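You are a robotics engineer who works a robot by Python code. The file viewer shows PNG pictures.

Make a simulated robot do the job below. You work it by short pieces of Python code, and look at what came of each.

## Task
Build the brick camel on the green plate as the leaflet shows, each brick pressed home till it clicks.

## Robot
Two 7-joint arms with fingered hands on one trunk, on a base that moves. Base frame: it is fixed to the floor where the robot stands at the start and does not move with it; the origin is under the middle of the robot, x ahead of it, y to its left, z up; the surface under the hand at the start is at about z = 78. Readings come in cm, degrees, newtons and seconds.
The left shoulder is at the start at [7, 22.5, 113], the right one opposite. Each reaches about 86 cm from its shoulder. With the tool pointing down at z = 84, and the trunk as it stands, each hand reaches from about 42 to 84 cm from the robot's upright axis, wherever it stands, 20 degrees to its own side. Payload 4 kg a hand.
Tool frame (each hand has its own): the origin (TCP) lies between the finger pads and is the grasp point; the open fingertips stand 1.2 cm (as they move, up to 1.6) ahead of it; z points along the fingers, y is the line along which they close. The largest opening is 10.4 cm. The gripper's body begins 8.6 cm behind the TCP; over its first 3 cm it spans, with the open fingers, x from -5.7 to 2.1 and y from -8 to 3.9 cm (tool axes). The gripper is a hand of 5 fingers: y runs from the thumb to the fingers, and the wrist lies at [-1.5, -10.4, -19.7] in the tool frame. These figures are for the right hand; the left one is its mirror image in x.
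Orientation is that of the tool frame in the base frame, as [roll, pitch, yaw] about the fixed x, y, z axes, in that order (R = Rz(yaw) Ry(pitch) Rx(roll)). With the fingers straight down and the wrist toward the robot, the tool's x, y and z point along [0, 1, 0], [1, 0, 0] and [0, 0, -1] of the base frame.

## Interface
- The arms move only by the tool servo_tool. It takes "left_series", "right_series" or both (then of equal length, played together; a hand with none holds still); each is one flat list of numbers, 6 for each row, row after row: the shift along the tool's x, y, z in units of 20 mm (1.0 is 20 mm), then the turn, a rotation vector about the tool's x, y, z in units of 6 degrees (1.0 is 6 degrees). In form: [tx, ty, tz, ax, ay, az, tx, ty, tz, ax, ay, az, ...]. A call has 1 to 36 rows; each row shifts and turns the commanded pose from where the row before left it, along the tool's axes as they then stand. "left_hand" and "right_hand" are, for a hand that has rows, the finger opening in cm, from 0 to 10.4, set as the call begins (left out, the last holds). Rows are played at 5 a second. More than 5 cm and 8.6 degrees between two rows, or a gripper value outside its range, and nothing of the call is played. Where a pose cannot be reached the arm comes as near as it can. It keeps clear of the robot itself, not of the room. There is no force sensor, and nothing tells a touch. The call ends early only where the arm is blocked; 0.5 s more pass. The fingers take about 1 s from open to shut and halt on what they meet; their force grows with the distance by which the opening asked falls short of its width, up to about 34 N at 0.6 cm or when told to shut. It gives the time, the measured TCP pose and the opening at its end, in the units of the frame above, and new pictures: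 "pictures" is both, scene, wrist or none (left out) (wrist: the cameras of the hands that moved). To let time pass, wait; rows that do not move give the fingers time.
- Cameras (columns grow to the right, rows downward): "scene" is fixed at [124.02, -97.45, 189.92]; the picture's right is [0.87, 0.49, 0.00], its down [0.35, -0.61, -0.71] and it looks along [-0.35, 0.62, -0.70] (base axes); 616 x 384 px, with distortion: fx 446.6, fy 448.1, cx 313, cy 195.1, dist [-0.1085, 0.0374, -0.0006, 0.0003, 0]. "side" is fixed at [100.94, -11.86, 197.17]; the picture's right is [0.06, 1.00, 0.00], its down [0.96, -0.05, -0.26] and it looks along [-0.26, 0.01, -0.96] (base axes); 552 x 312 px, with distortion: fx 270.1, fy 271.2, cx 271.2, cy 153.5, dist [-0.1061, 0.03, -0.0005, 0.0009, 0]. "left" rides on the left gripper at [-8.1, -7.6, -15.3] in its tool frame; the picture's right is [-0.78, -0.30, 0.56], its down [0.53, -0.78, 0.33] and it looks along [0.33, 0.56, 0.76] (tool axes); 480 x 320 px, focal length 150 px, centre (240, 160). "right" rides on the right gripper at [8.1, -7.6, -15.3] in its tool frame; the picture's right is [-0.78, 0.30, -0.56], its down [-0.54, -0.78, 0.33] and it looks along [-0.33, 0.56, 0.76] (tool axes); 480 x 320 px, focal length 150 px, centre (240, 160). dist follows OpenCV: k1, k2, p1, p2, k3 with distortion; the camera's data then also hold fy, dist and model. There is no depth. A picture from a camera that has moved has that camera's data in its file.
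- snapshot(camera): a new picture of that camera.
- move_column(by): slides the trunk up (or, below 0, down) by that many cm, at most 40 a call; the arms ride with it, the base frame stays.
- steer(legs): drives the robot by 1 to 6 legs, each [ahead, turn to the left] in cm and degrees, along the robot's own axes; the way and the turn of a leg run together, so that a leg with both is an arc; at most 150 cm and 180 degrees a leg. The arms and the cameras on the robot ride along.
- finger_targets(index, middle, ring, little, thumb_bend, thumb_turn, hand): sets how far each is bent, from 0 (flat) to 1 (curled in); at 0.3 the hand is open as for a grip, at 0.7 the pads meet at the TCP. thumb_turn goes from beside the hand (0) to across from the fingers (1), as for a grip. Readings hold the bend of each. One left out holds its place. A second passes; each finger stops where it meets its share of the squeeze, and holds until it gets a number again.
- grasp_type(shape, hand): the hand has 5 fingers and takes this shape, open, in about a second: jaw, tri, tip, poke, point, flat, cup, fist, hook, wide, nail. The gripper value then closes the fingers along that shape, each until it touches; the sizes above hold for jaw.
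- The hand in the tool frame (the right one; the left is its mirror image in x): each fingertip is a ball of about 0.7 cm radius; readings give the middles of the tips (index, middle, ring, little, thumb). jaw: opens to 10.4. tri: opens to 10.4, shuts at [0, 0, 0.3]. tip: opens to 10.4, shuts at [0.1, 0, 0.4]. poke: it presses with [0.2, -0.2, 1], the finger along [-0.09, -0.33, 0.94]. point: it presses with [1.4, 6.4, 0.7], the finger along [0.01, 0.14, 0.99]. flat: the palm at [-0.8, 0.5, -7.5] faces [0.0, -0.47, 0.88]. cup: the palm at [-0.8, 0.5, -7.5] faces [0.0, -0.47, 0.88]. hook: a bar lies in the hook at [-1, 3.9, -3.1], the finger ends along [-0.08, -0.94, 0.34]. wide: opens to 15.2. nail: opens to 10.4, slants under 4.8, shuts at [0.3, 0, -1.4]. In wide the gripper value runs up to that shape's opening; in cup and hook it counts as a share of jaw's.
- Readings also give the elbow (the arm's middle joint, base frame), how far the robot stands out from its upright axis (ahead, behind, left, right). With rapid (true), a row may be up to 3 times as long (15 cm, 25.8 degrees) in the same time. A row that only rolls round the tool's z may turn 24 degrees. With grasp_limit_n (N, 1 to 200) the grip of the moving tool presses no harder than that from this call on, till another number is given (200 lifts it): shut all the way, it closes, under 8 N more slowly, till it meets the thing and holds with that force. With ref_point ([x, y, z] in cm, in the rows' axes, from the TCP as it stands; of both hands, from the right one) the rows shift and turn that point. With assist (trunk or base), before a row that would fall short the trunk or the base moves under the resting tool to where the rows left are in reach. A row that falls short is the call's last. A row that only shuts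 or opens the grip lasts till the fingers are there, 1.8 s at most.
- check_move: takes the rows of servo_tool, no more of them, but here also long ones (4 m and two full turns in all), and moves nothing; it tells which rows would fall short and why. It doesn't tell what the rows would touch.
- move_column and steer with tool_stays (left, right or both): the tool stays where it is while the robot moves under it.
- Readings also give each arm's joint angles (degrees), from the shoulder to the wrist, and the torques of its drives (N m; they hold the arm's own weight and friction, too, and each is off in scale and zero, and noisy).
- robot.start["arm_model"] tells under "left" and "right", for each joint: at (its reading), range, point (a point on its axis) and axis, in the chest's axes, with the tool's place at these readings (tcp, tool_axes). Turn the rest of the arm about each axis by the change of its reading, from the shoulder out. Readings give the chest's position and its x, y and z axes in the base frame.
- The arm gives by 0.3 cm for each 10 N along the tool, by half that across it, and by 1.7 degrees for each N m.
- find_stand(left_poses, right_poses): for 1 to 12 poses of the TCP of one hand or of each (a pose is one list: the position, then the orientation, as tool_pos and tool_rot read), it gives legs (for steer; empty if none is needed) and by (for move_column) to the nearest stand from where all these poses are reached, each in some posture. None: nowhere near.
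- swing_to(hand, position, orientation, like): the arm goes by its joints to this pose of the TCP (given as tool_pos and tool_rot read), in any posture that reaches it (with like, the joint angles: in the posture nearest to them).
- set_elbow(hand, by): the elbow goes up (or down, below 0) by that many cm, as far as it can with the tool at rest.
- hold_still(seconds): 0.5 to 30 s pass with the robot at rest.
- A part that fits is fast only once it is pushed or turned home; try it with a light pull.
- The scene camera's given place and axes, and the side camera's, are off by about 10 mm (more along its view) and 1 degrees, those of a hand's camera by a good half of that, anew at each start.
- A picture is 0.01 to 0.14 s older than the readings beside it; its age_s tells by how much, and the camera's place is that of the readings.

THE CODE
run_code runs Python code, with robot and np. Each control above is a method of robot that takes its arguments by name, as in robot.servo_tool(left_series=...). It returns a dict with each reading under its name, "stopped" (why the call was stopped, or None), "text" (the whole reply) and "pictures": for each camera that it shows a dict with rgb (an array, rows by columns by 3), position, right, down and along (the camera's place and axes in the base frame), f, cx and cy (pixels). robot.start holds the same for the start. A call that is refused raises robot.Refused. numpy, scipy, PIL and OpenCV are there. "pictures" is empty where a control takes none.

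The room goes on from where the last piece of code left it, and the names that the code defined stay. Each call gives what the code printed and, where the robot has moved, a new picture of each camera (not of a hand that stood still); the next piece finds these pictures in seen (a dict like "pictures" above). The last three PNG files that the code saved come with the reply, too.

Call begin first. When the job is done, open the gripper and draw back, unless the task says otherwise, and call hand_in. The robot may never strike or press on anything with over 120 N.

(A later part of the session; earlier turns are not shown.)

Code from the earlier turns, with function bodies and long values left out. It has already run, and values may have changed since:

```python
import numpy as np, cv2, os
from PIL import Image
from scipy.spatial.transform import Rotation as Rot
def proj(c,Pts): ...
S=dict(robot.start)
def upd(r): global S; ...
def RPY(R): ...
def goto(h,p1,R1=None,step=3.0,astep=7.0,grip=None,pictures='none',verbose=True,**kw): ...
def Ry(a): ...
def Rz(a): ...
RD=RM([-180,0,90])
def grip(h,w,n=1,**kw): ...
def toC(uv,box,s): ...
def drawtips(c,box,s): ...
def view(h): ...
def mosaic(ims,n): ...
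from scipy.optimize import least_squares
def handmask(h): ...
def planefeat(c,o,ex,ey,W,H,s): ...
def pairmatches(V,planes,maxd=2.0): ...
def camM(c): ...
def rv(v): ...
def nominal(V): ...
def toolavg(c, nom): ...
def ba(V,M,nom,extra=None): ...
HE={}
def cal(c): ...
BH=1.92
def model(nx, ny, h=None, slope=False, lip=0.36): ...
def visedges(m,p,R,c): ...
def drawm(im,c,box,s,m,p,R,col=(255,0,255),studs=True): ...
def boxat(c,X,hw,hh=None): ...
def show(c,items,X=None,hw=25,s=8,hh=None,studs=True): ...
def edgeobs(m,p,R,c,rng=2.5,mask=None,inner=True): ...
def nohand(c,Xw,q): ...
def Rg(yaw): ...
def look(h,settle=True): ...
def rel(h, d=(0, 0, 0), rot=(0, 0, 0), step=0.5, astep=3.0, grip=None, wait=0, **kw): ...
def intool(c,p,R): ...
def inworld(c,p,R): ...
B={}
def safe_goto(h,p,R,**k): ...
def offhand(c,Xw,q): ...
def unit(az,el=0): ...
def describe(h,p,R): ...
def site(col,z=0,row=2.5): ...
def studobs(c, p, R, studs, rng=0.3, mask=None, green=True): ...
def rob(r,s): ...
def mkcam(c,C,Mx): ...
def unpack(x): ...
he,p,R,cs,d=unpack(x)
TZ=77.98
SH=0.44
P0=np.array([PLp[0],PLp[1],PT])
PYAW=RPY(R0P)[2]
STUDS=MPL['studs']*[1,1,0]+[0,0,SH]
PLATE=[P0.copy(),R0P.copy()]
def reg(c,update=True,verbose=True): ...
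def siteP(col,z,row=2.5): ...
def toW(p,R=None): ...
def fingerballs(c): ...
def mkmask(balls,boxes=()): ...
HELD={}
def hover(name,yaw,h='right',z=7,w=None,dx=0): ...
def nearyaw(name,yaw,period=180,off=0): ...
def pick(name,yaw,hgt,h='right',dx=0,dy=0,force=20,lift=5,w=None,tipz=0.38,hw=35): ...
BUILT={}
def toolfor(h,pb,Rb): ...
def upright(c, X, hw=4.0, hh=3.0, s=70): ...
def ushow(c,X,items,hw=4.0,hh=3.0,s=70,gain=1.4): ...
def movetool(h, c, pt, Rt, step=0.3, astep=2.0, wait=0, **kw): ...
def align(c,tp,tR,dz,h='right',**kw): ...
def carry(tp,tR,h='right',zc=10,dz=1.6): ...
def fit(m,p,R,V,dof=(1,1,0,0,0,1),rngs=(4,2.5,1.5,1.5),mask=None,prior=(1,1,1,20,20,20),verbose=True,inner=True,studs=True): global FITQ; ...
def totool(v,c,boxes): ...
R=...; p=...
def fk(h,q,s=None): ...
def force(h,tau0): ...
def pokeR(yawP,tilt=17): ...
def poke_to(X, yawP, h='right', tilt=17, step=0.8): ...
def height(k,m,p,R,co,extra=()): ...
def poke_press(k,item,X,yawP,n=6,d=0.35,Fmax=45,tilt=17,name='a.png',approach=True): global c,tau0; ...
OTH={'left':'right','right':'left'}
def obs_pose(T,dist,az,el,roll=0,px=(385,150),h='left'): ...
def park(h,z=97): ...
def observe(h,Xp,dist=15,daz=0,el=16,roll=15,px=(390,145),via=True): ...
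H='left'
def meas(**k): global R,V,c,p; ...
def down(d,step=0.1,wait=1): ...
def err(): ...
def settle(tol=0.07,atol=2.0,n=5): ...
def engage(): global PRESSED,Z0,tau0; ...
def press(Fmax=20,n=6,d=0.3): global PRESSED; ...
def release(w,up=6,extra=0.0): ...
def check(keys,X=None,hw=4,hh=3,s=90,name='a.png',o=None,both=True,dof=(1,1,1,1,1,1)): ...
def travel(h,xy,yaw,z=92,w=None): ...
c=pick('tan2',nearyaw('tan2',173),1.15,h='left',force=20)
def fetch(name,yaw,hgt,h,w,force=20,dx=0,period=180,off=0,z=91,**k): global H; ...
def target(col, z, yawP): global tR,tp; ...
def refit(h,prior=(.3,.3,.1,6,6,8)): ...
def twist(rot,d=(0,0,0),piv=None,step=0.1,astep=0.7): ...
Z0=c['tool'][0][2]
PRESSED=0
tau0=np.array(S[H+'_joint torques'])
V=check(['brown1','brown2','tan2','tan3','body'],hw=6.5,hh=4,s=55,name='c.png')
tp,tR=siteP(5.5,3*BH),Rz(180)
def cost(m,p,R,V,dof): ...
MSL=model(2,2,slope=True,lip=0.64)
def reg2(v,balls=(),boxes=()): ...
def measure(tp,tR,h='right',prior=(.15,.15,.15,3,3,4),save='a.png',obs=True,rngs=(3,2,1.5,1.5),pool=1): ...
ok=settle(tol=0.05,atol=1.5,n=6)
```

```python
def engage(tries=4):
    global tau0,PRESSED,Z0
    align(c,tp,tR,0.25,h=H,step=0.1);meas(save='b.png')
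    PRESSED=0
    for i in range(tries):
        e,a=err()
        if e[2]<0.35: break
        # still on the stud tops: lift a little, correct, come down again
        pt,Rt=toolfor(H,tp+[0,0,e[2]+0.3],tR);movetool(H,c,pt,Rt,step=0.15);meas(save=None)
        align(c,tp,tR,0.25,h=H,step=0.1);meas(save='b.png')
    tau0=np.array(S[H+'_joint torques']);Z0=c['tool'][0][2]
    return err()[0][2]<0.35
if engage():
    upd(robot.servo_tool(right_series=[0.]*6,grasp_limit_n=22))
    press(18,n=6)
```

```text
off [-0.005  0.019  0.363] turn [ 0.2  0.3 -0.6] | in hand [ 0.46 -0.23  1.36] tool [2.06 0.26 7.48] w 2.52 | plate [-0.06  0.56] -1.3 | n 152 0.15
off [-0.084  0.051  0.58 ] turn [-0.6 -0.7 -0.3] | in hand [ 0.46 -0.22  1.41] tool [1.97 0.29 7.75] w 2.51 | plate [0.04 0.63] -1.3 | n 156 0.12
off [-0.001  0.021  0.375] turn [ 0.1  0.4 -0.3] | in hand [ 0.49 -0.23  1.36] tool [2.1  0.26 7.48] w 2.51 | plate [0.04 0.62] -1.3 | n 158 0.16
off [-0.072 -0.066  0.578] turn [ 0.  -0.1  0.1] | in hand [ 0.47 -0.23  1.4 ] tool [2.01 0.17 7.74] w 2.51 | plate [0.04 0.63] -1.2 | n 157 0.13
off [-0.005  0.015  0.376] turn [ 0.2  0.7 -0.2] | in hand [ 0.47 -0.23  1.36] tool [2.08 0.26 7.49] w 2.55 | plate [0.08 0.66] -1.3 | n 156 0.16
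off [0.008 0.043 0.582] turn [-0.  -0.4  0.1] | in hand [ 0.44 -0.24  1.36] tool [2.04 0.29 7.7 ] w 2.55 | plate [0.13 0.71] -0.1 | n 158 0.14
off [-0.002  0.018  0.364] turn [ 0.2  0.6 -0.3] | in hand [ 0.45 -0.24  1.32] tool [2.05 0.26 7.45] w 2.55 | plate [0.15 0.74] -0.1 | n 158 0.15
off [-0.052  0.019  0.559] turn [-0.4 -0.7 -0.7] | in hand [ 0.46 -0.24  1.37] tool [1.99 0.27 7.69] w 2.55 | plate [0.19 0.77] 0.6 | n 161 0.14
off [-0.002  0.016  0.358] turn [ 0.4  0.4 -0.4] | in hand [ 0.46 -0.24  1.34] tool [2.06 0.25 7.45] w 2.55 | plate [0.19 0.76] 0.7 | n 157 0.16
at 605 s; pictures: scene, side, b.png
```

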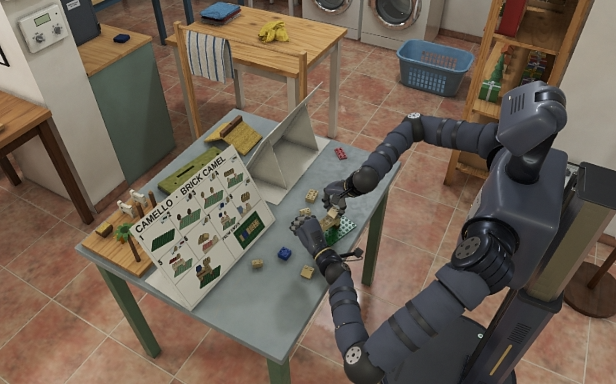

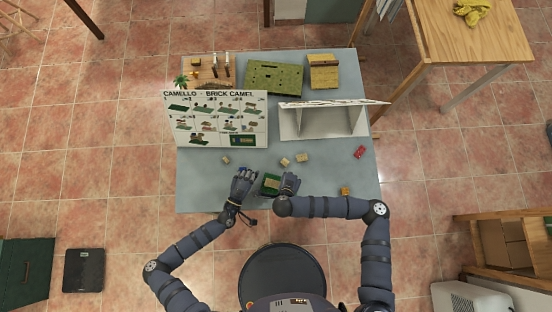

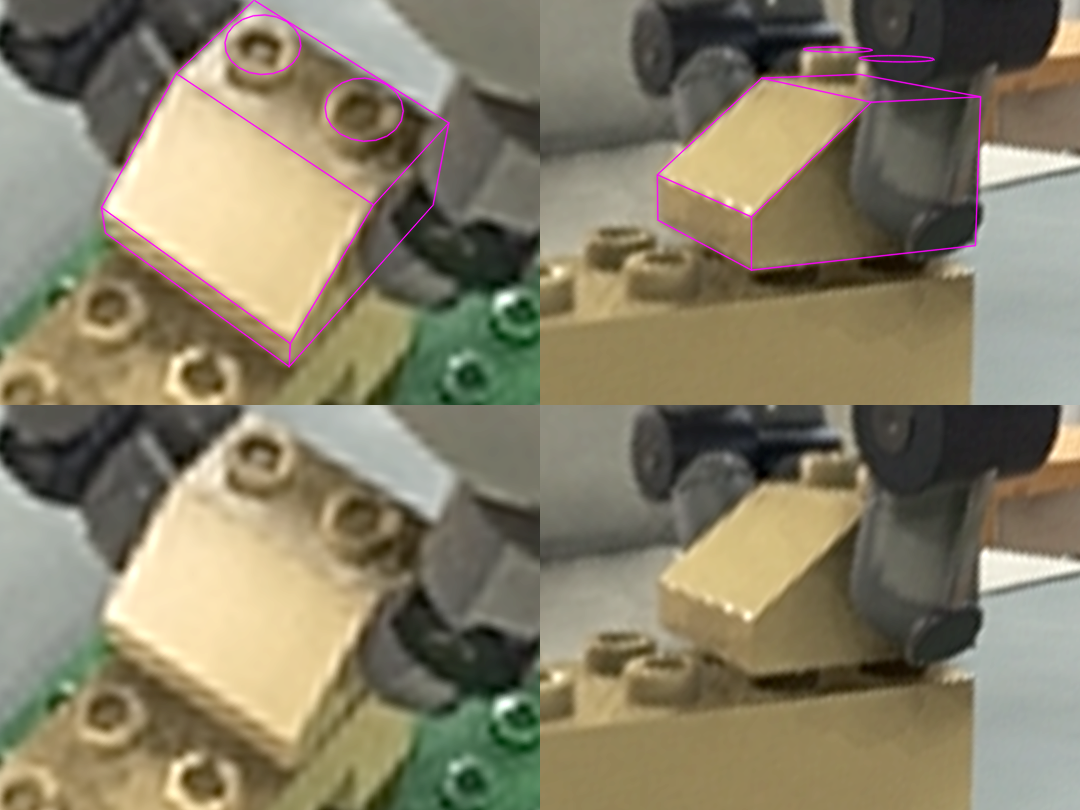

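```python
def engage(tries=3):
    global tau0,PRESSED,Z0
    align(c,tp,tR,0.22,h=H,step=0.1);meas(save='b.png');PRESSED=0
    def inn():
        e,a=err();return e[2]<0.33 or (e[2]<0.40 and np.abs(e[:2]).max()<0.05 and abs(a[2])*HELD[H][1]['nx']<4)
    for i in range(tries):
        if inn(): break
        pt,Rt=toolfor(H,tp+[0,0,err()[0][2]+0.3],tR);movetool(H,c,pt,Rt,step=0.15);meas(save=None)
        align(c,tp,tR,0.22,h=H,step=0.1);meas(save='b.png')
    tau0=np.array(S[H+'_joint torques']);Z0=c['tool'][0][2]
    return inn()
down(0.25);PRESSED+=0.25;meas(save=None)
upd(robot.servo_tool(right_series=[0.]*6,grasp_limit_n=22))
press(18,n=6)
```

```text
off [0.001 0.014 0.335] turn [ 0.7  0.7 -0.5] | in hand [ 0.46 -0.25  1.3 ] tool [2.06 0.26 7.39] w 2.56 | plate [0.13 0.77] 0.8 | n 151 0.14
off [0.003 0.018 0.296] turn [ 0.3  1.6 -0.7] | in hand [ 0.43 -0.25  1.3 ] tool [2.04 0.26 7.36] w 2.3 | plate [0.1  0.79] 0.7 | n 146 0.15
    F 8.6 tips z [6.94 6.98 7.09]
off [-0.011  0.016  0.074] turn [ 0.9  2.5 -0.9] | in hand [ 0.45 -0.23  1.29] tool [2.05 0.24 7.12] w 2.3 | plate [0.1  0.77] 0.8 | n 147 0.17
    F 11.4 tips z [6.7  6.75 6.85]
off [-0.     0.025  0.016] turn [ 1.1  0.6 -0.9] | in hand [ 0.4  -0.25  1.26] tool [2.01 0.27 7.04] w 2.32 | plate [0.11 0.89] 0.7 | n 135 0.2
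    F 14.5 tips z [6.62 6.67 6.77]
off [0.004 0.009 0.026] turn [ 0.7  0.2 -0.7] | in hand [ 0.4  -0.29  1.2 ] tool [2.02 0.29 6.99] w 2.24 | plate [0.16 0.85] 0.8 | n 128 0.19
    F 20.1 tips z [6.66 6.64 6.71]
at 613 s; pictures: scene, right, side, c.png
```

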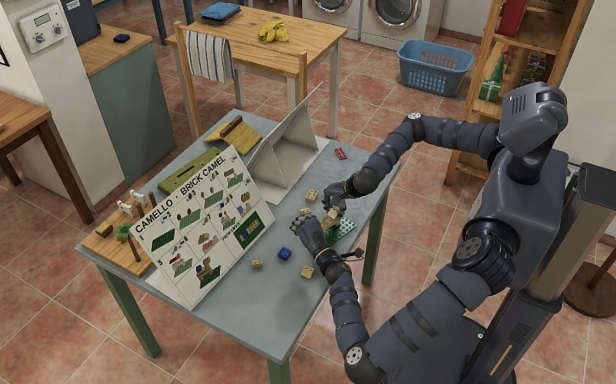

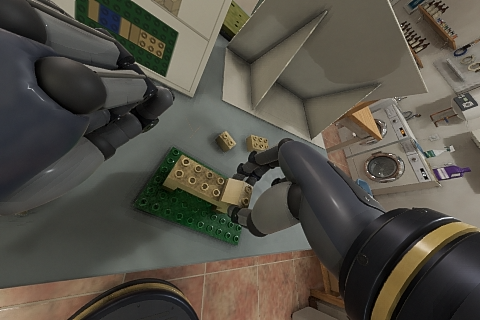

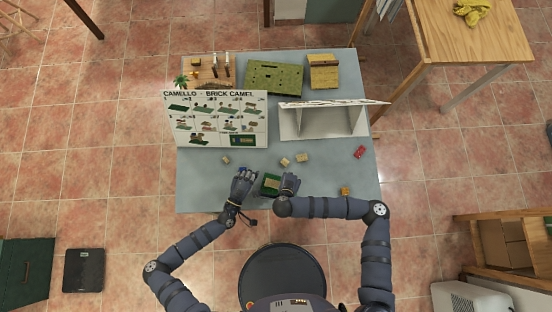

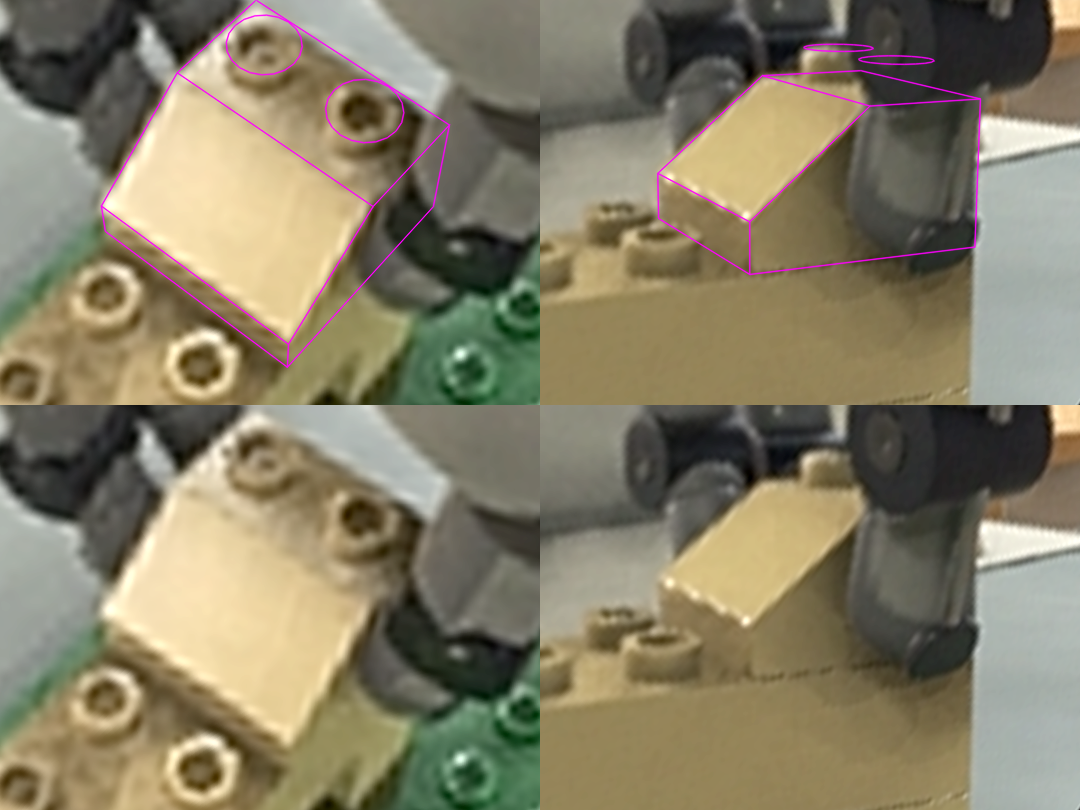

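```python
release(4.3)
V=check(['body','slopeC'],hw=6.5,hh=4,s=55,name='c.png')
travel('right',B['red'][1],225.7,z=93)
RV=[]
for p_,R_ in [([70,31,86],Rg(225.7)),([73,38,84],Rz(200)@Ry(-20)@RD),([71,31,84],Rz(225)@Ry(-25)@RD)]:
    if safe_goto('right',p_,R_,step=2): RV.append(look('right'))
for hh in (0.64,0.8,0.96):
    m_=model(4,2,h=hh);q=fit(m_,[69.2,30.6,TZ],Rz(135.7),RV,dof=(1,1,0,0,0,1),mask=offhand);print(hh,cost(m_,*q,RV,(1,1,1,0,0,1)))
m_=model(4,2,h=0.64);q=fit(m_,[69.2,30.6,TZ],Rz(135.7),RV,dof=(1,1,0,0,0,1),mask=offhand)
Image.fromarray(mosaic([ushow(v,q[0],it,4.5,3,55) for it in ([(m_,*q)],[]) for v in RV],len(RV))).save('a.png')
```

```text
reg left n 25 med 0.08 plate moved [0.29 0.78] 0.56
 reg right n 29 med 0.13 plate moved [0.25 0.75] 0.49
body off [-0.051 -0.014  0.044] [-0.8  0.4  0.6] n 332 0.17 [0.005 0.006 0.007]
slopeC off [-0.069  0.013  0.052] [ 0.3  0.4 -0.2] n 189 0.25 [0.008 0.012 0.006]
right at [70.1  30.99 86.  ] [180.   -0.2 -44.2] err [ 0.1  -0.01  0.  ] 0.22 w 4.29
right at [72.96 38.1  84.14] [159.7   0.3 -70.2] err [-0.04  0.1   0.14] 0.47 w 4.28
right at [71.02 31.07 83.99] [155.1   0.3 -45.1] err [ 0.02  0.07 -0.01] 0.33 w 4.28
fit [69.283 30.848 77.98 ] [  0.    0.  135.9] n 145 med 0.47 sd [0.011 0.01  0.302]
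0.64 (np.float64(1.191), np.float64(77.843))
fit [69.443 30.866 77.98 ] [  0.    0.  135.2] n 151 med 0.66 sd [0.012 0.01  0.332]
0.8 (np.float64(1.497), np.float64(77.764))
fit [69.576 30.886 77.98 ] [  0.    0.  134.1] n 139 med 0.77 sd [0.012 0.011 0.35 ]
0.96 (np.float64(1.029), np.float64(77.571))
fit [69.283 30.848 77.98 ] [  0.    0.  135.9] n 145 med 0.47 sd [0.011 0.01  0.302]
at 629 s; pictures: scene, right, side, c.png, a.png
```

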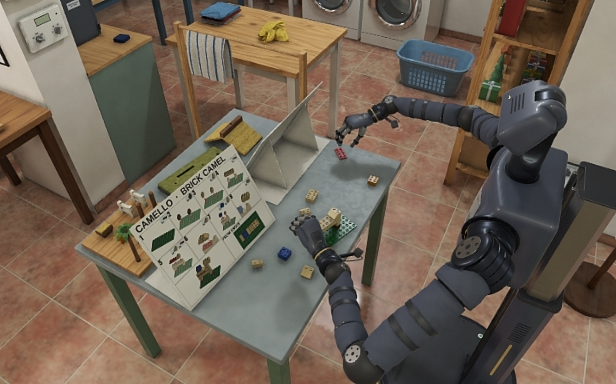

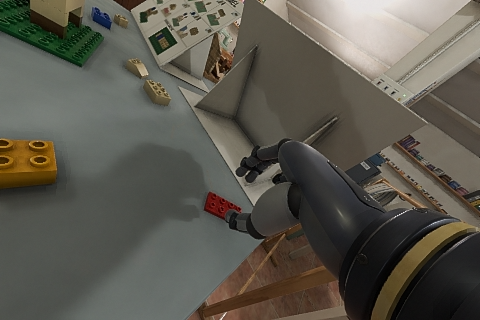

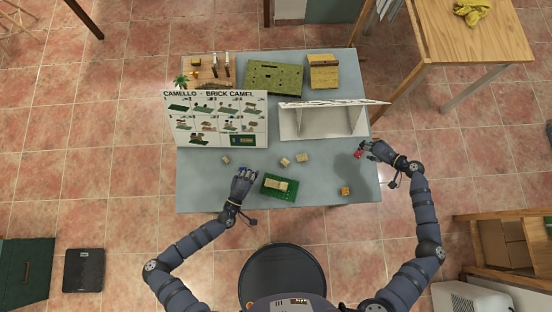

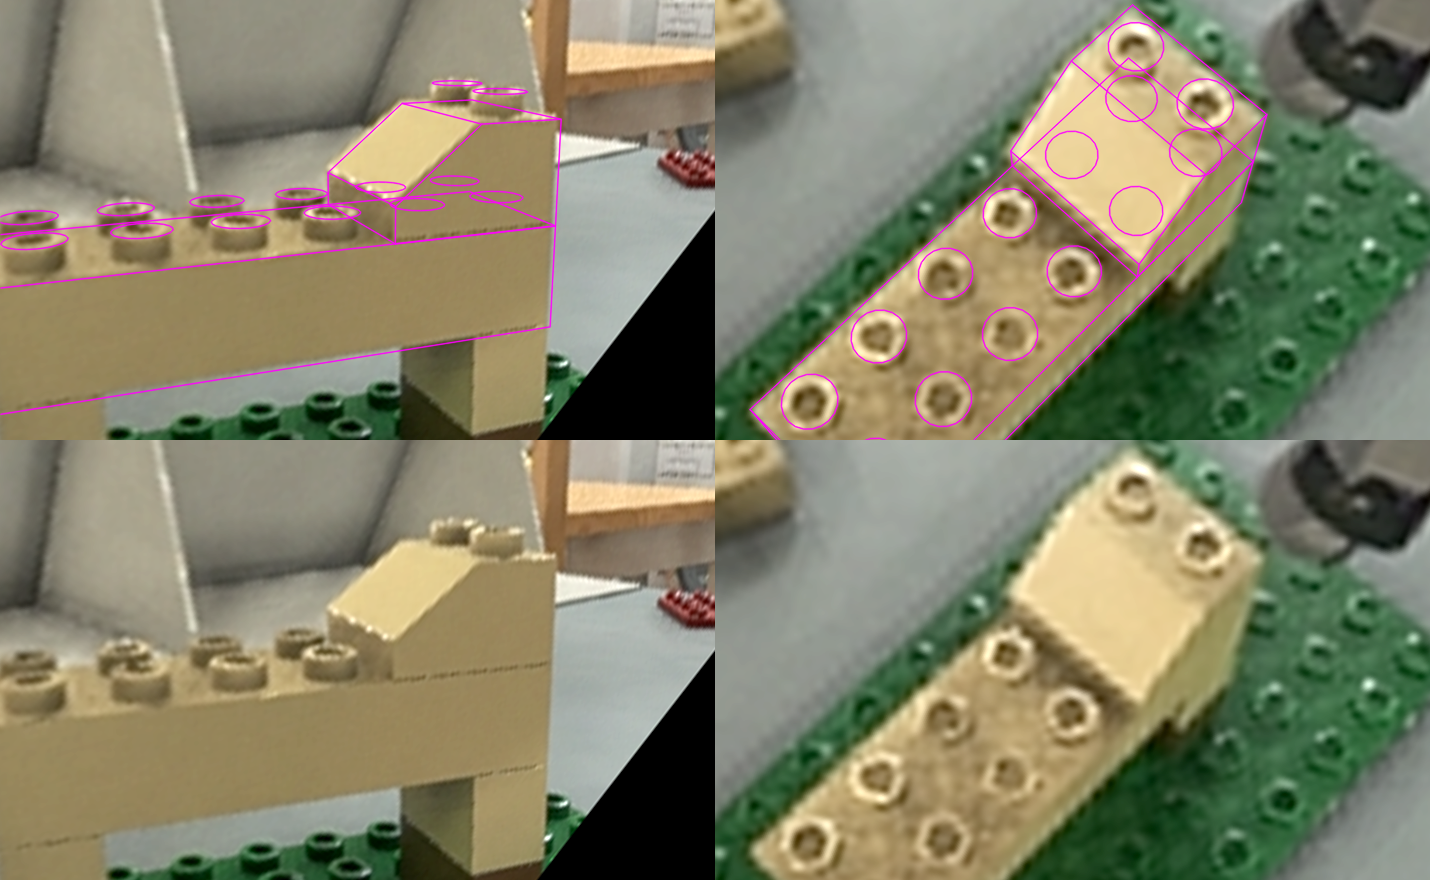

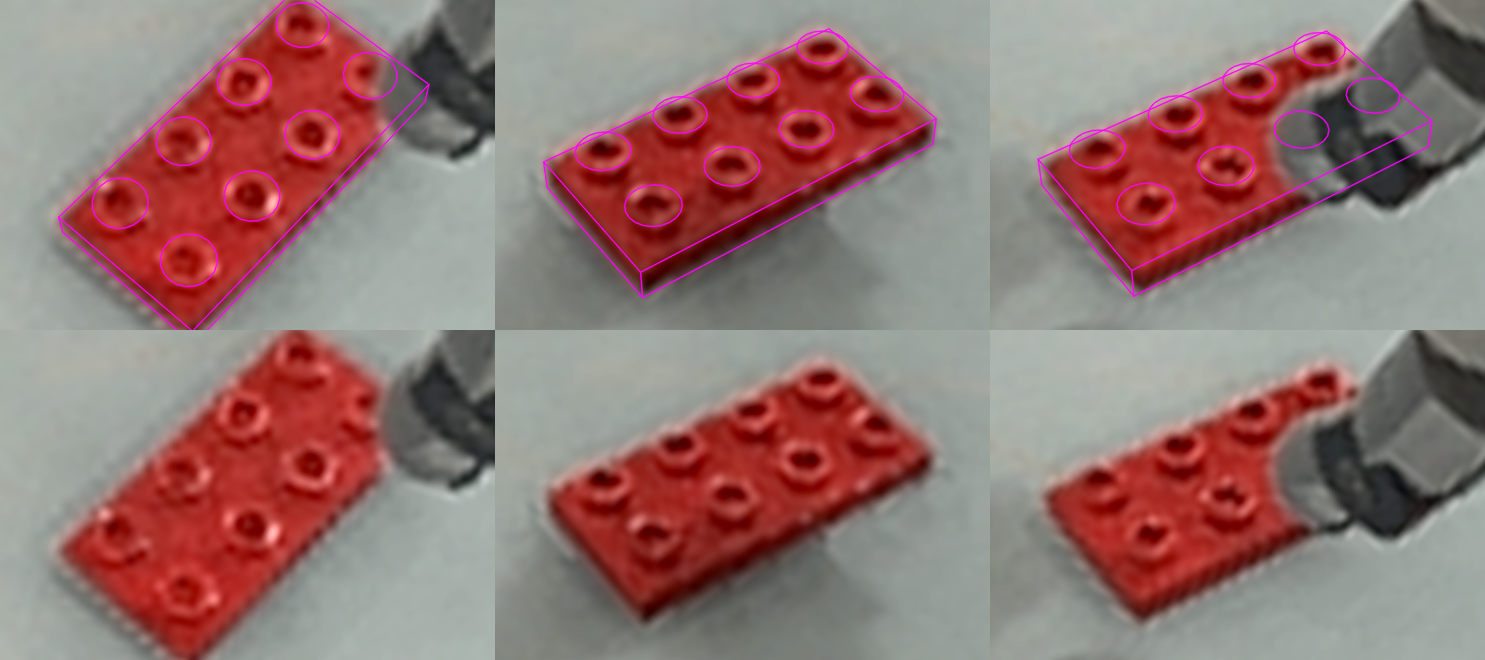

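```python
M24=model(4,2,h=0.62);B['red']=(M24,)+fit(M24,*q,RV,dof=(1,1,0,0,0,1),mask=offhand)
goto('right',[75,30,94],Rg(225),verbose=False)
r=upd(robot.grasp_type(shape='nail',hand='right'));print(r['right_fingertips'],r['right_gripper_width'])
grip('right',4.2,4)
safe_goto('right',[87,-4,93],Rg(225))
ims=[]
for w in (4.6,4.0,3.2,2.4):
    grip('right',w,5);cr=look('right');cl=look('left',False);print(w,S['right_gripper_width'],S['right_fingertips'])
    im,v=upright(cl,cr['tool'][0]+[0,0,1.5],5,4,70)
    for T in cr['tips'][[0,1,4]]:
        u=proj(v,T)[0];cv2.circle(im,(int(u[0]),int(u[1])),3,(255,255,0),-1)
    for dz in (0,1,2,-1):
        a=proj(v,[cr['tool'][0]+cr['tool'][1]@[0,s_,-dz] for s_ in (-4,4)]);cv2.line(im,tuple(a[0].astype(int)),tuple(a[1].astype(int)),(255,0,255),1)
    ims.append(im)
Image.fromarray(mosaic(ims,2)).save('a.png')
```

```text
fit [69.267 30.846 77.98 ] [  0.   0. 136.] n 144 med 0.44 sd [0.011 0.01  0.293]
[[0.0, 5.78, 0.25], [-0.94, -0.37, -4.36], [-2.51, -0.74, -5.54], [-3.59, -0.84, -6.16], [-0.02, -5.93, 0.13]] 9.69
right at [87.11 -3.89 92.88] [180.    0.2 -44.9] err [ 0.11  0.11 -0.12] 0.22 w 4.26
4.6 4.56 [[0.13, 2.97, -1.43], [-0.89, -0.44, -4.75], [-2.55, -0.66, -5.65], [-3.59, -0.84, -6.16], [0.17, -3.12, -1.45]]
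4.0 4.0 [[0.19, 2.73, -1.49], [-0.89, -0.44, -4.75], [-2.48, -0.64, -5.47], [-3.57, -0.77, -6.11], [0.13, -2.8, -1.46]]
3.2 3.27 [[0.25, 2.31, -1.45], [-0.89, -0.44, -4.75], [-2.48, -0.64, -5.47], [-3.59, -0.78, -6.21], [0.24, -2.43, -1.45]]
2.4 2.4 [[0.12, 1.83, -1.47], [-0.84, -0.41, -4.68], [-2.48, -0.64, -5.47], [-3.59, -0.78, -6.21], [0.15, -2.05, -1.54]]
at 644 s; pictures: scene, right, side, a.png
```

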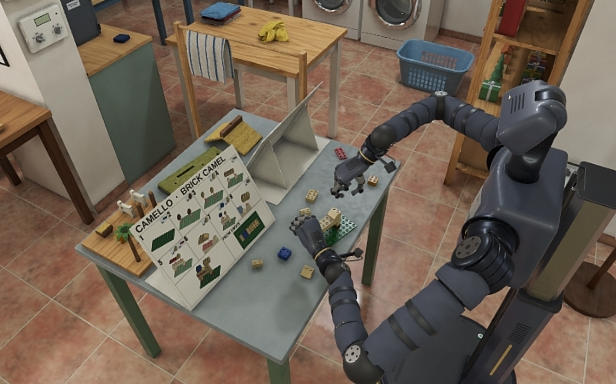

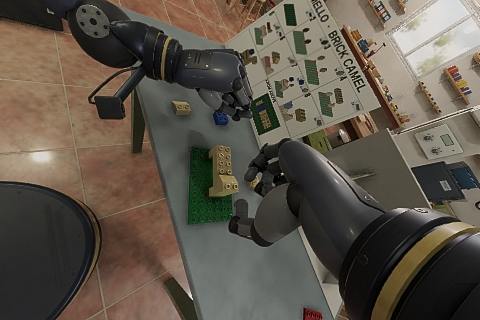

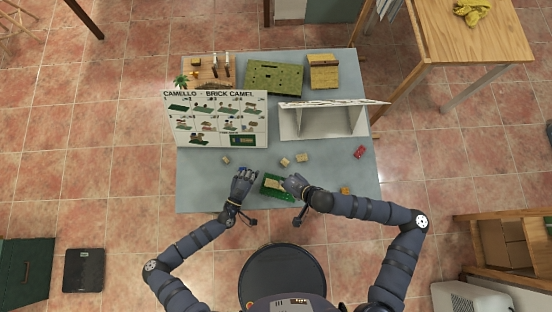

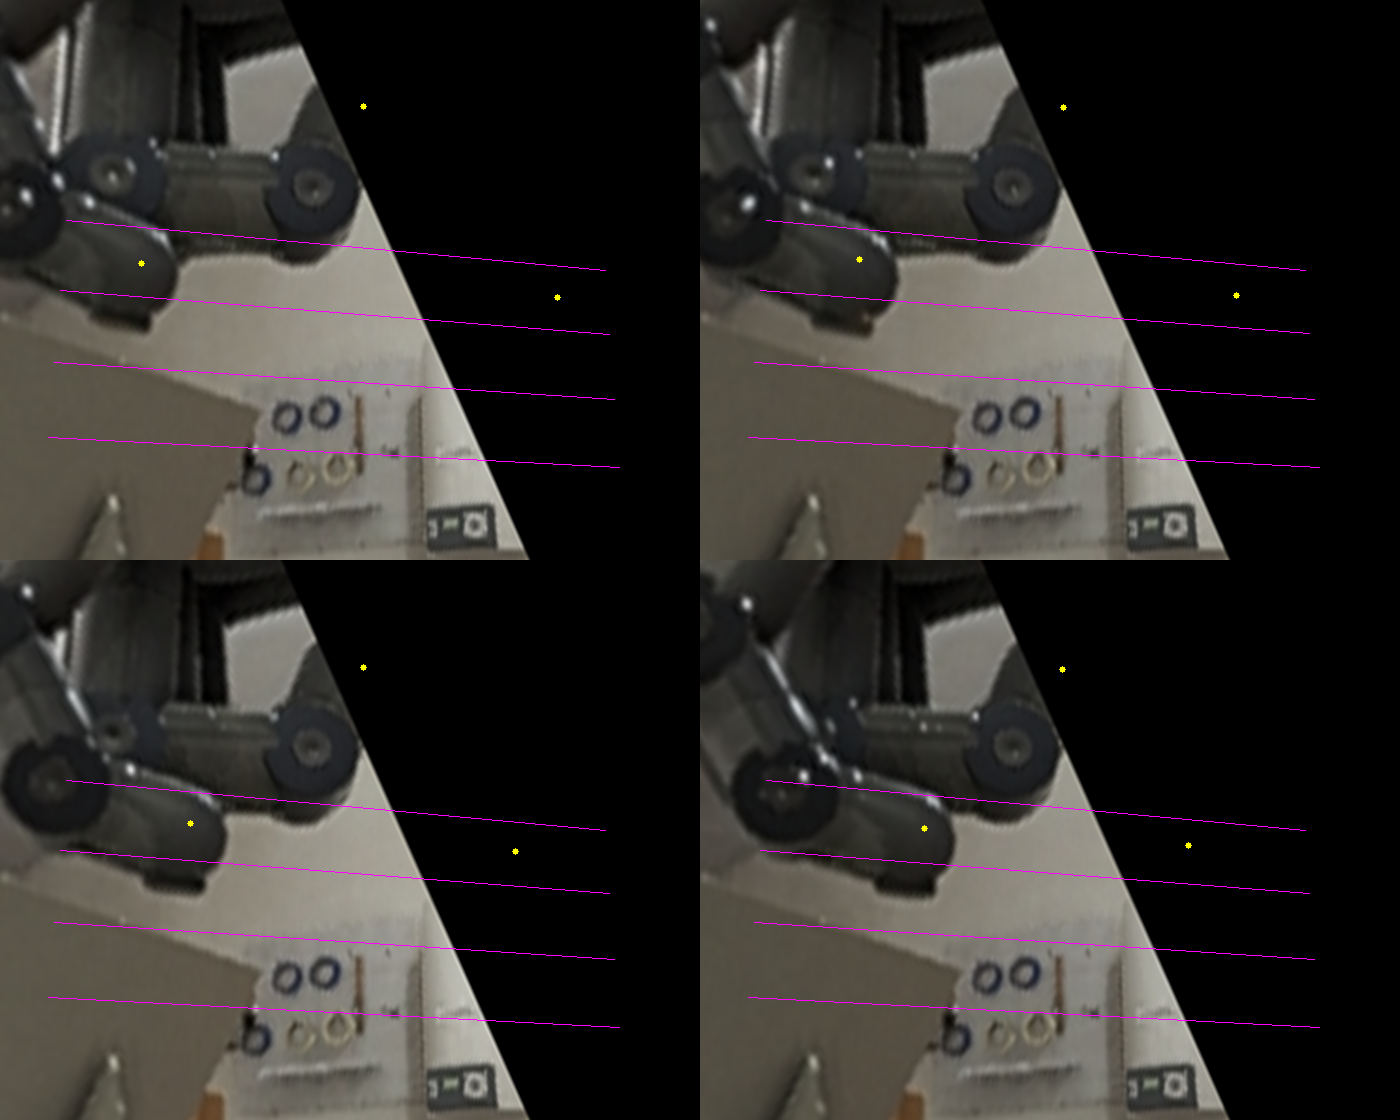

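```python
grip('right',4.3,4)
travel('right',B['red'][1],226,z=93)
m,p,R=B['red'];yaw=RPY(R)[2]+90;Rt=Rg(yaw)
tm=np.array(S['right_fingertips'])[[0,4]].mean(0);print(tm)
def overred(z): 
    g=B['red'][1]-Rt@[tm[0],tm[1],0];g[2]=TZ-0.57+z;return g
goto('right',overred(4),Rt,step=2)
c=look('right');B['red']=(m,)+fit(m,p,R,[c],mask=mkmask([(t,0.9) for t in c['tips']]))
goto('right',overred(0.5),Rt,step=0.8)
c=look('right');B['red']=(m,)+fit(m,*B['red'][1:],[c],mask=mkmask([(t,0.9) for t in c['tips']]));tau0=np.array(S['right_joint torques'])
rel('right',overred(0.05)-c['tool'][0],step=0.2)
c=look('right');print(c['tool'][0],c['tips'][[0,4]],force('right',tau0))
Image.fromarray(np.hstack([show(c,[B['red']],hw=50,s=6),show(c,[],X=B['red'][1],hw=50,s=6)])).save('a.png')
```

```text
[ 0.095  0.005 -1.475]
right at [69.23 30.97 81.24] [180.   -0.1 -43.9] err [ 0.03  0.05 -0.17] 0.15 w 4.22
fit [69.037 30.872 77.98 ] [  0.    0.  135.7] n 80 med 0.36 sd [0.011 0.01  0.32 ]
right at [69.02 30.84 77.89] [180.   -0.1 -43.9] err [ 0.05 -0.1  -0.02] 0.15 w 4.22
fit [69.176 30.875 77.98 ] [  0.    0.  135.8] n 85 med 0.53 sd [0.011 0.009 0.255]
[69.131 30.932 77.517] [[67.235 28.842 78.935]
 [71.155 32.883 79.048]] -0.7
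at 654 s; pictures: scene, right, side, a.png
```

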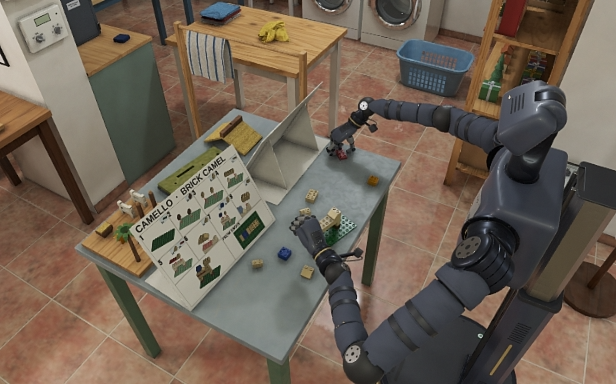

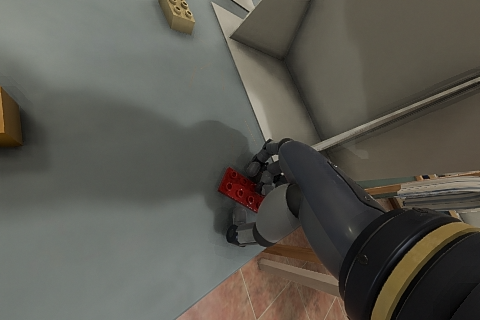

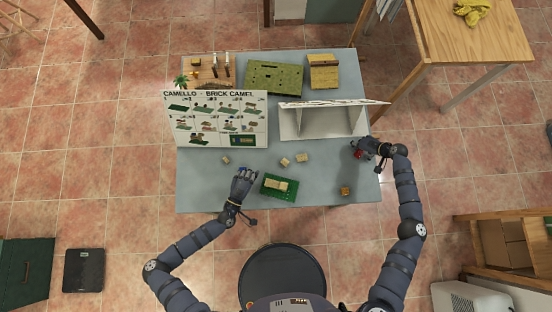

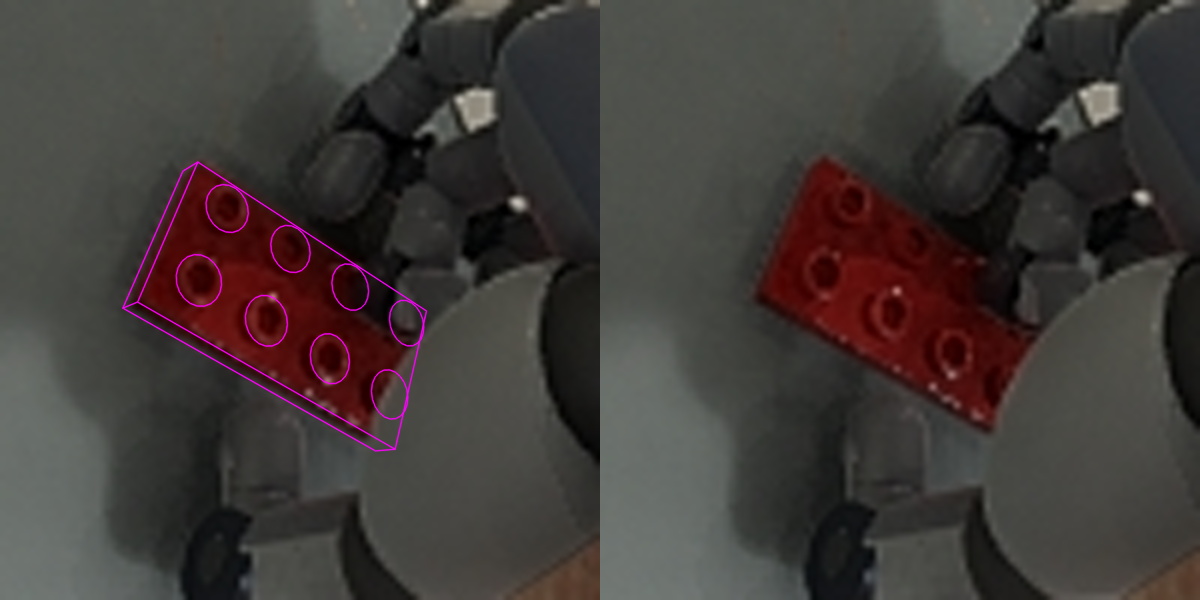

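```python
for i in range(3):
    rel('right',[0,0,-0.15],step=0.15);c=look('right');print(c['tool'][0],c['tips'][[0,4],2],force('right',tau0))
    if force('right',tau0)>2.5: break
r=grip('right',0,9,grasp_limit_n=5);c=look('right');print(S['right_gripper_width'],S['right_fingertips'],c['tips'][[0,4],2])
h0=intool(c,*B['red'][1:])
rel('right',[0,0,1.6],step=0.8);c2=look('right');print(S['right_gripper_width'],S['right_fingertips'])
Image.fromarray(np.hstack([show(c,[B['red']],hw=50,s=6),show(c2,[(M24,*inworld(c2,*h0))],hw=50,s=6)])).save('a.png')
```

```text
[69.108 30.912 77.436] [78.804 78.968] 1.4
[69.166 30.876 77.352] [78.728 78.877] 4.7
2.74 [[0.14, 2.0, -1.4], [-0.8, -0.25, -5.73], [-2.53, -0.55, -6.36], [-3.72, -0.62, -6.9], [0.19, -2.22, -1.56]] [78.742 78.909]
2.7 [[0.14, 2.0, -1.4], [-0.8, -0.25, -5.73], [-2.53, -0.55, -6.36], [-3.72, -0.62, -6.9], [0.19, -2.22, -1.56]]
at 660 s; pictures: scene, right, side, a.png
```

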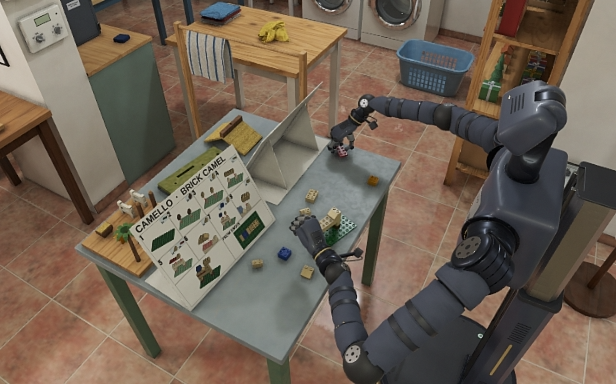

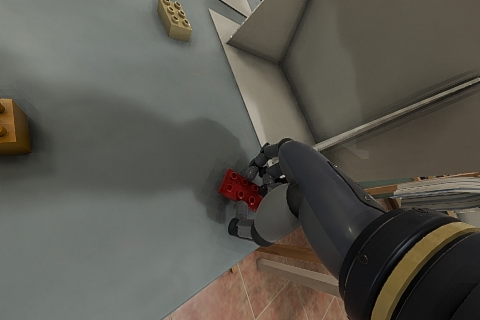

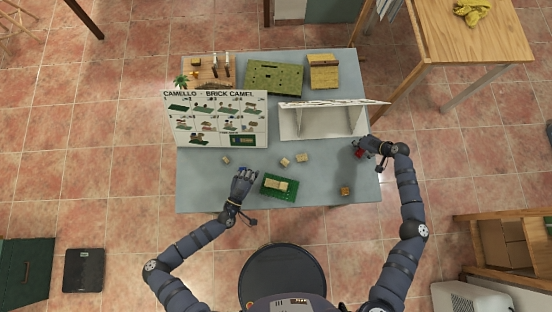

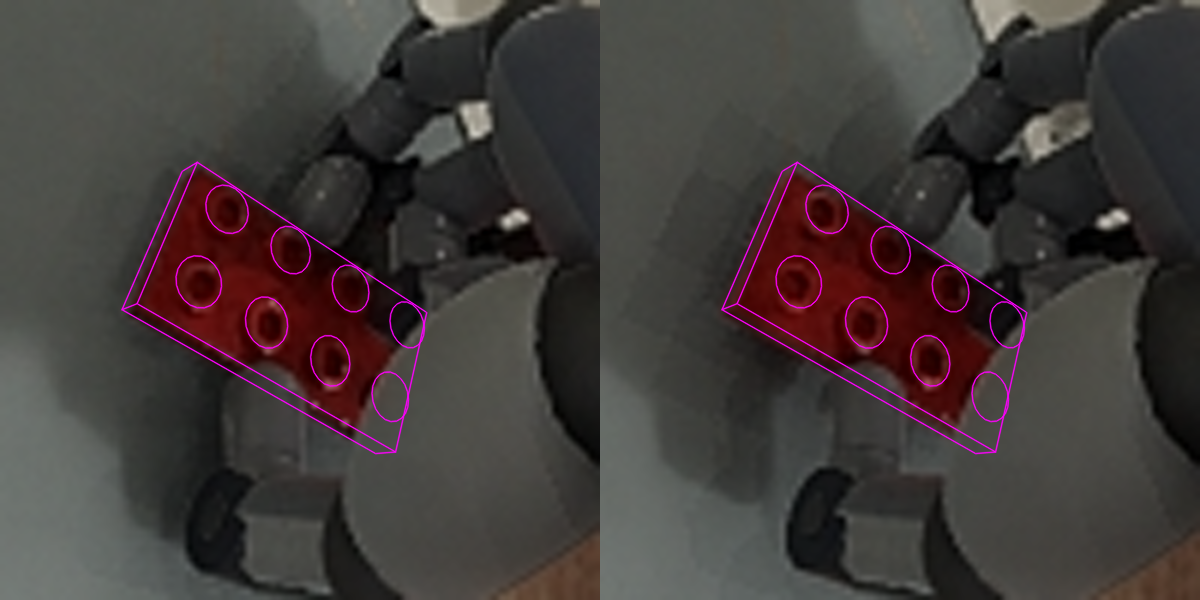

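```python
_fb=fingerballs
def fingerballs(c):
    h=c['hand']
    if c['S'][h+'_shape']!='nail': return _fb(c)
    pt,Rt=c['tool'];T=c['tips'];out=[]
    for i,sg,r0 in ((0,1,0.62),(4,-1,0.75)):
        for dy,dz,e in [(0,0,0),(0.7,-0.2,.1),(1.4,-0.5,.2),(2.1,-0.8,.3),(2.0,-1.8,.3)]: out.append((T[i]+Rt@[0,sg*dy,dz],r0+e))
    sx=1 if h=='right' else -1
    out+=[(pt+Rt@[0,-3.2,-5.2],2.0),(pt+Rt@[-0.9*sx,0.5,-2.9],0.9),(pt+Rt@[-0.9*sx,2,-2.9],0.9),(pt+Rt@[-2.6*sx,0.5,-3.4],0.9)]
    return out
H='right';HELD['right']=('red',M24)+h0
observe('left',siteP(2.7,5.6),17,-20,13,-2,px=(378,150),via=False)
rel('right',[0,0,2],step=0.8);refit('right',prior=(.2,.2,.08,4,4,4))
goto('right',[76,14,82],Rg(190),step=1.5,astep=4);print(S['right_gripper_width'])
target(2.5,3*BH,90)
goto('right',[80,8,90],Rg(170),step=1.2,astep=4);print(S['right_gripper_width'])
pt,Rt=toW(*toolfor('right',tp+[-0.2,0,2.0],tR))
safe_goto('right',[pt[0],pt[1],90],Rt,step=1.5,astep=4);safe_goto('right',pt,Rt,step=0.8)
meas(prior=(.2,.2,.2,5,5,5))
```

```text
tcp [ 76.6 -21.9  88.7] cam [ 95.3 -20.5  88. ] wrist [ 96.8 -31.6  88.3] z [-0.85  0.28 -0.44] y [-0.38  0.26  0.89]
left at [ 76.7  -21.84  88.57] [ 116.4   -6.6 -111.7] err [ 0.08  0.11 -0.11] 0.12 w 9.6
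fit [69.047 30.943 81.394] [  0.7  -7.3 135.1] n 63 med 0.36 sd [0.044 0.018 0.067 1.1   1.271 0.589]
[-0.126 -0.023 -0.602]
right at [75.97 14.19 81.91] [-179.9   -0.3  -79.9] err [-0.03  0.19 -0.09] 0.33 w 2.7
2.7
target [-3.2   0.    5.76] [0. 0. 0.]
right at [80.08  7.81 90.21] [ 179.6    0.1 -100.1] err [ 0.08 -0.19  0.21] 0.42 w 2.67
2.67
right at [ 82.05 -10.87  89.78] [-179.1   -7.2 -108.1] err [-0.06 -0.05 -0.22] 0.35 w 2.66
right at [ 82.09 -10.63  85.83] [-179.5   -7.4 -107.6] err [-0.02  0.19  0.09] 0.31 w 2.53
off [-0.336 -0.214  2.016] turn [-2.4  2.5  2.4] | in hand [ 0.08 -0.25 -0.58] tool [-3.53  0.03  7.19] w 2.53 | plate [0.26 0.85] 0.5 | n 136 0.59
at 674 s; pictures: scene, right, left, side, a.png
```

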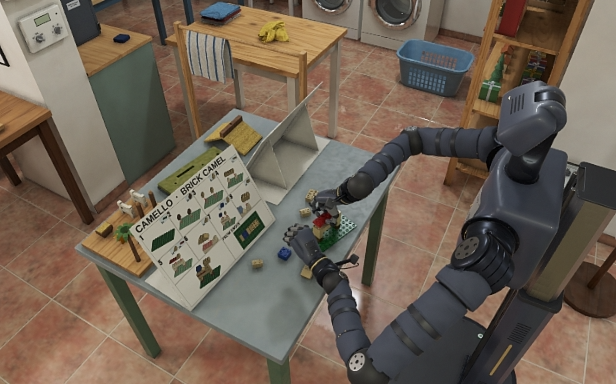

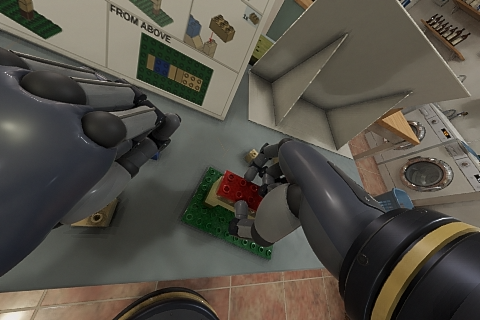

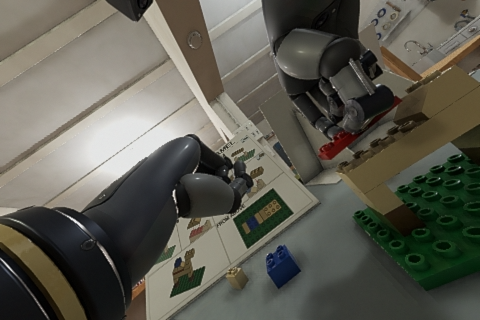

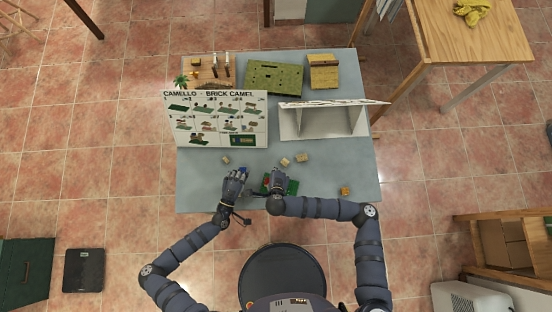

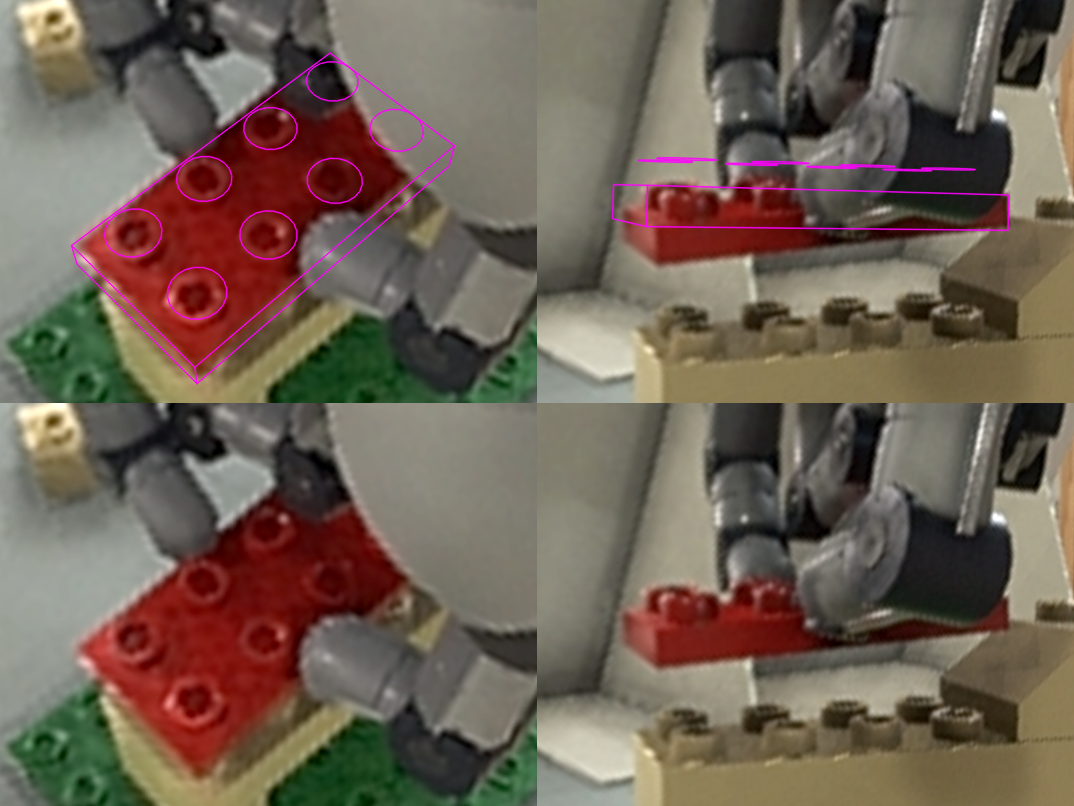

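```python
mask=mkmask(fingerballs(c),list(BUILT.values()))
best=[]
for dz in (0,0.2,0.4):
  for ty in (-4,0,4):
    ph,Rh=h0[0]+[0,0,dz],Ry(ty)@h0[1]
    q=fit(M24,*inworld(c,ph,Rh),V,dof=(1,1,1,1,1,1),prior=(.3,.3,.3,8,8,8),mask=mask,rngs=(4,3,2,1.5,1.5),verbose=False)
    best.append((FITQ['med'],FITQ['n'],q));print(dz,ty,FITQ['med'],FITQ['n'],(q[0]-tp).round(2),np.degrees(Rot.from_matrix(q[1]@tR.T).as_rotvec()).round(1))
q=min(best,key=lambda b:b[0]/b[1])[2];p,R=q
HELD['right']=('red',M24)+intool(c,*q);print(HELD['right'][2],RPY(HELD['right'][3]),h0[0],RPY(h0[1]))
Image.fromarray(mosaic([ushow(v,p+[0,0,0.3],it,4.5,2.8,80) for it in ([(M24,p,R)],[]) for v in V],2)).save('a.png')
```

```text
0 -4 0.59 138 [-0.34 -0.23  2.03] [-2.4  2.6  2.5]
0 0 0.59 139 [-0.34 -0.22  2.03] [-2.3  2.6  2.5]
0 4 0.57 162 [-0.61 -0.21  2.  ] [-3.2 16.6  9.9]
0.2 -4 0.56 144 [-0.51 -0.1   1.87] [2.  8.9 5.4]
0.2 0 0.71 155 [-0.49 -0.11  1.79] [0.3 9.3 4.9]
0.2 4 0.71 155 [-0.49 -0.11  1.79] [0.3 9.3 4.9]
0.4 -4 0.51 172 [-0.23  0.1   1.47] [-0.6  3.8  3.7]
0.4 0 0.62 162 [-0.49 -0.05  1.83] [5.  9.9 4.6]
0.4 4 0.62 162 [-0.51 -0.06  1.85] [ 4.8 10.5  4.9]
[-0.097  0.068 -0.047] [179.667   3.615 177.468] [ 0.028 -0.035 -0.635] [-179.912   -0.077 -179.621]
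at 674 s; pictures: a.png
```

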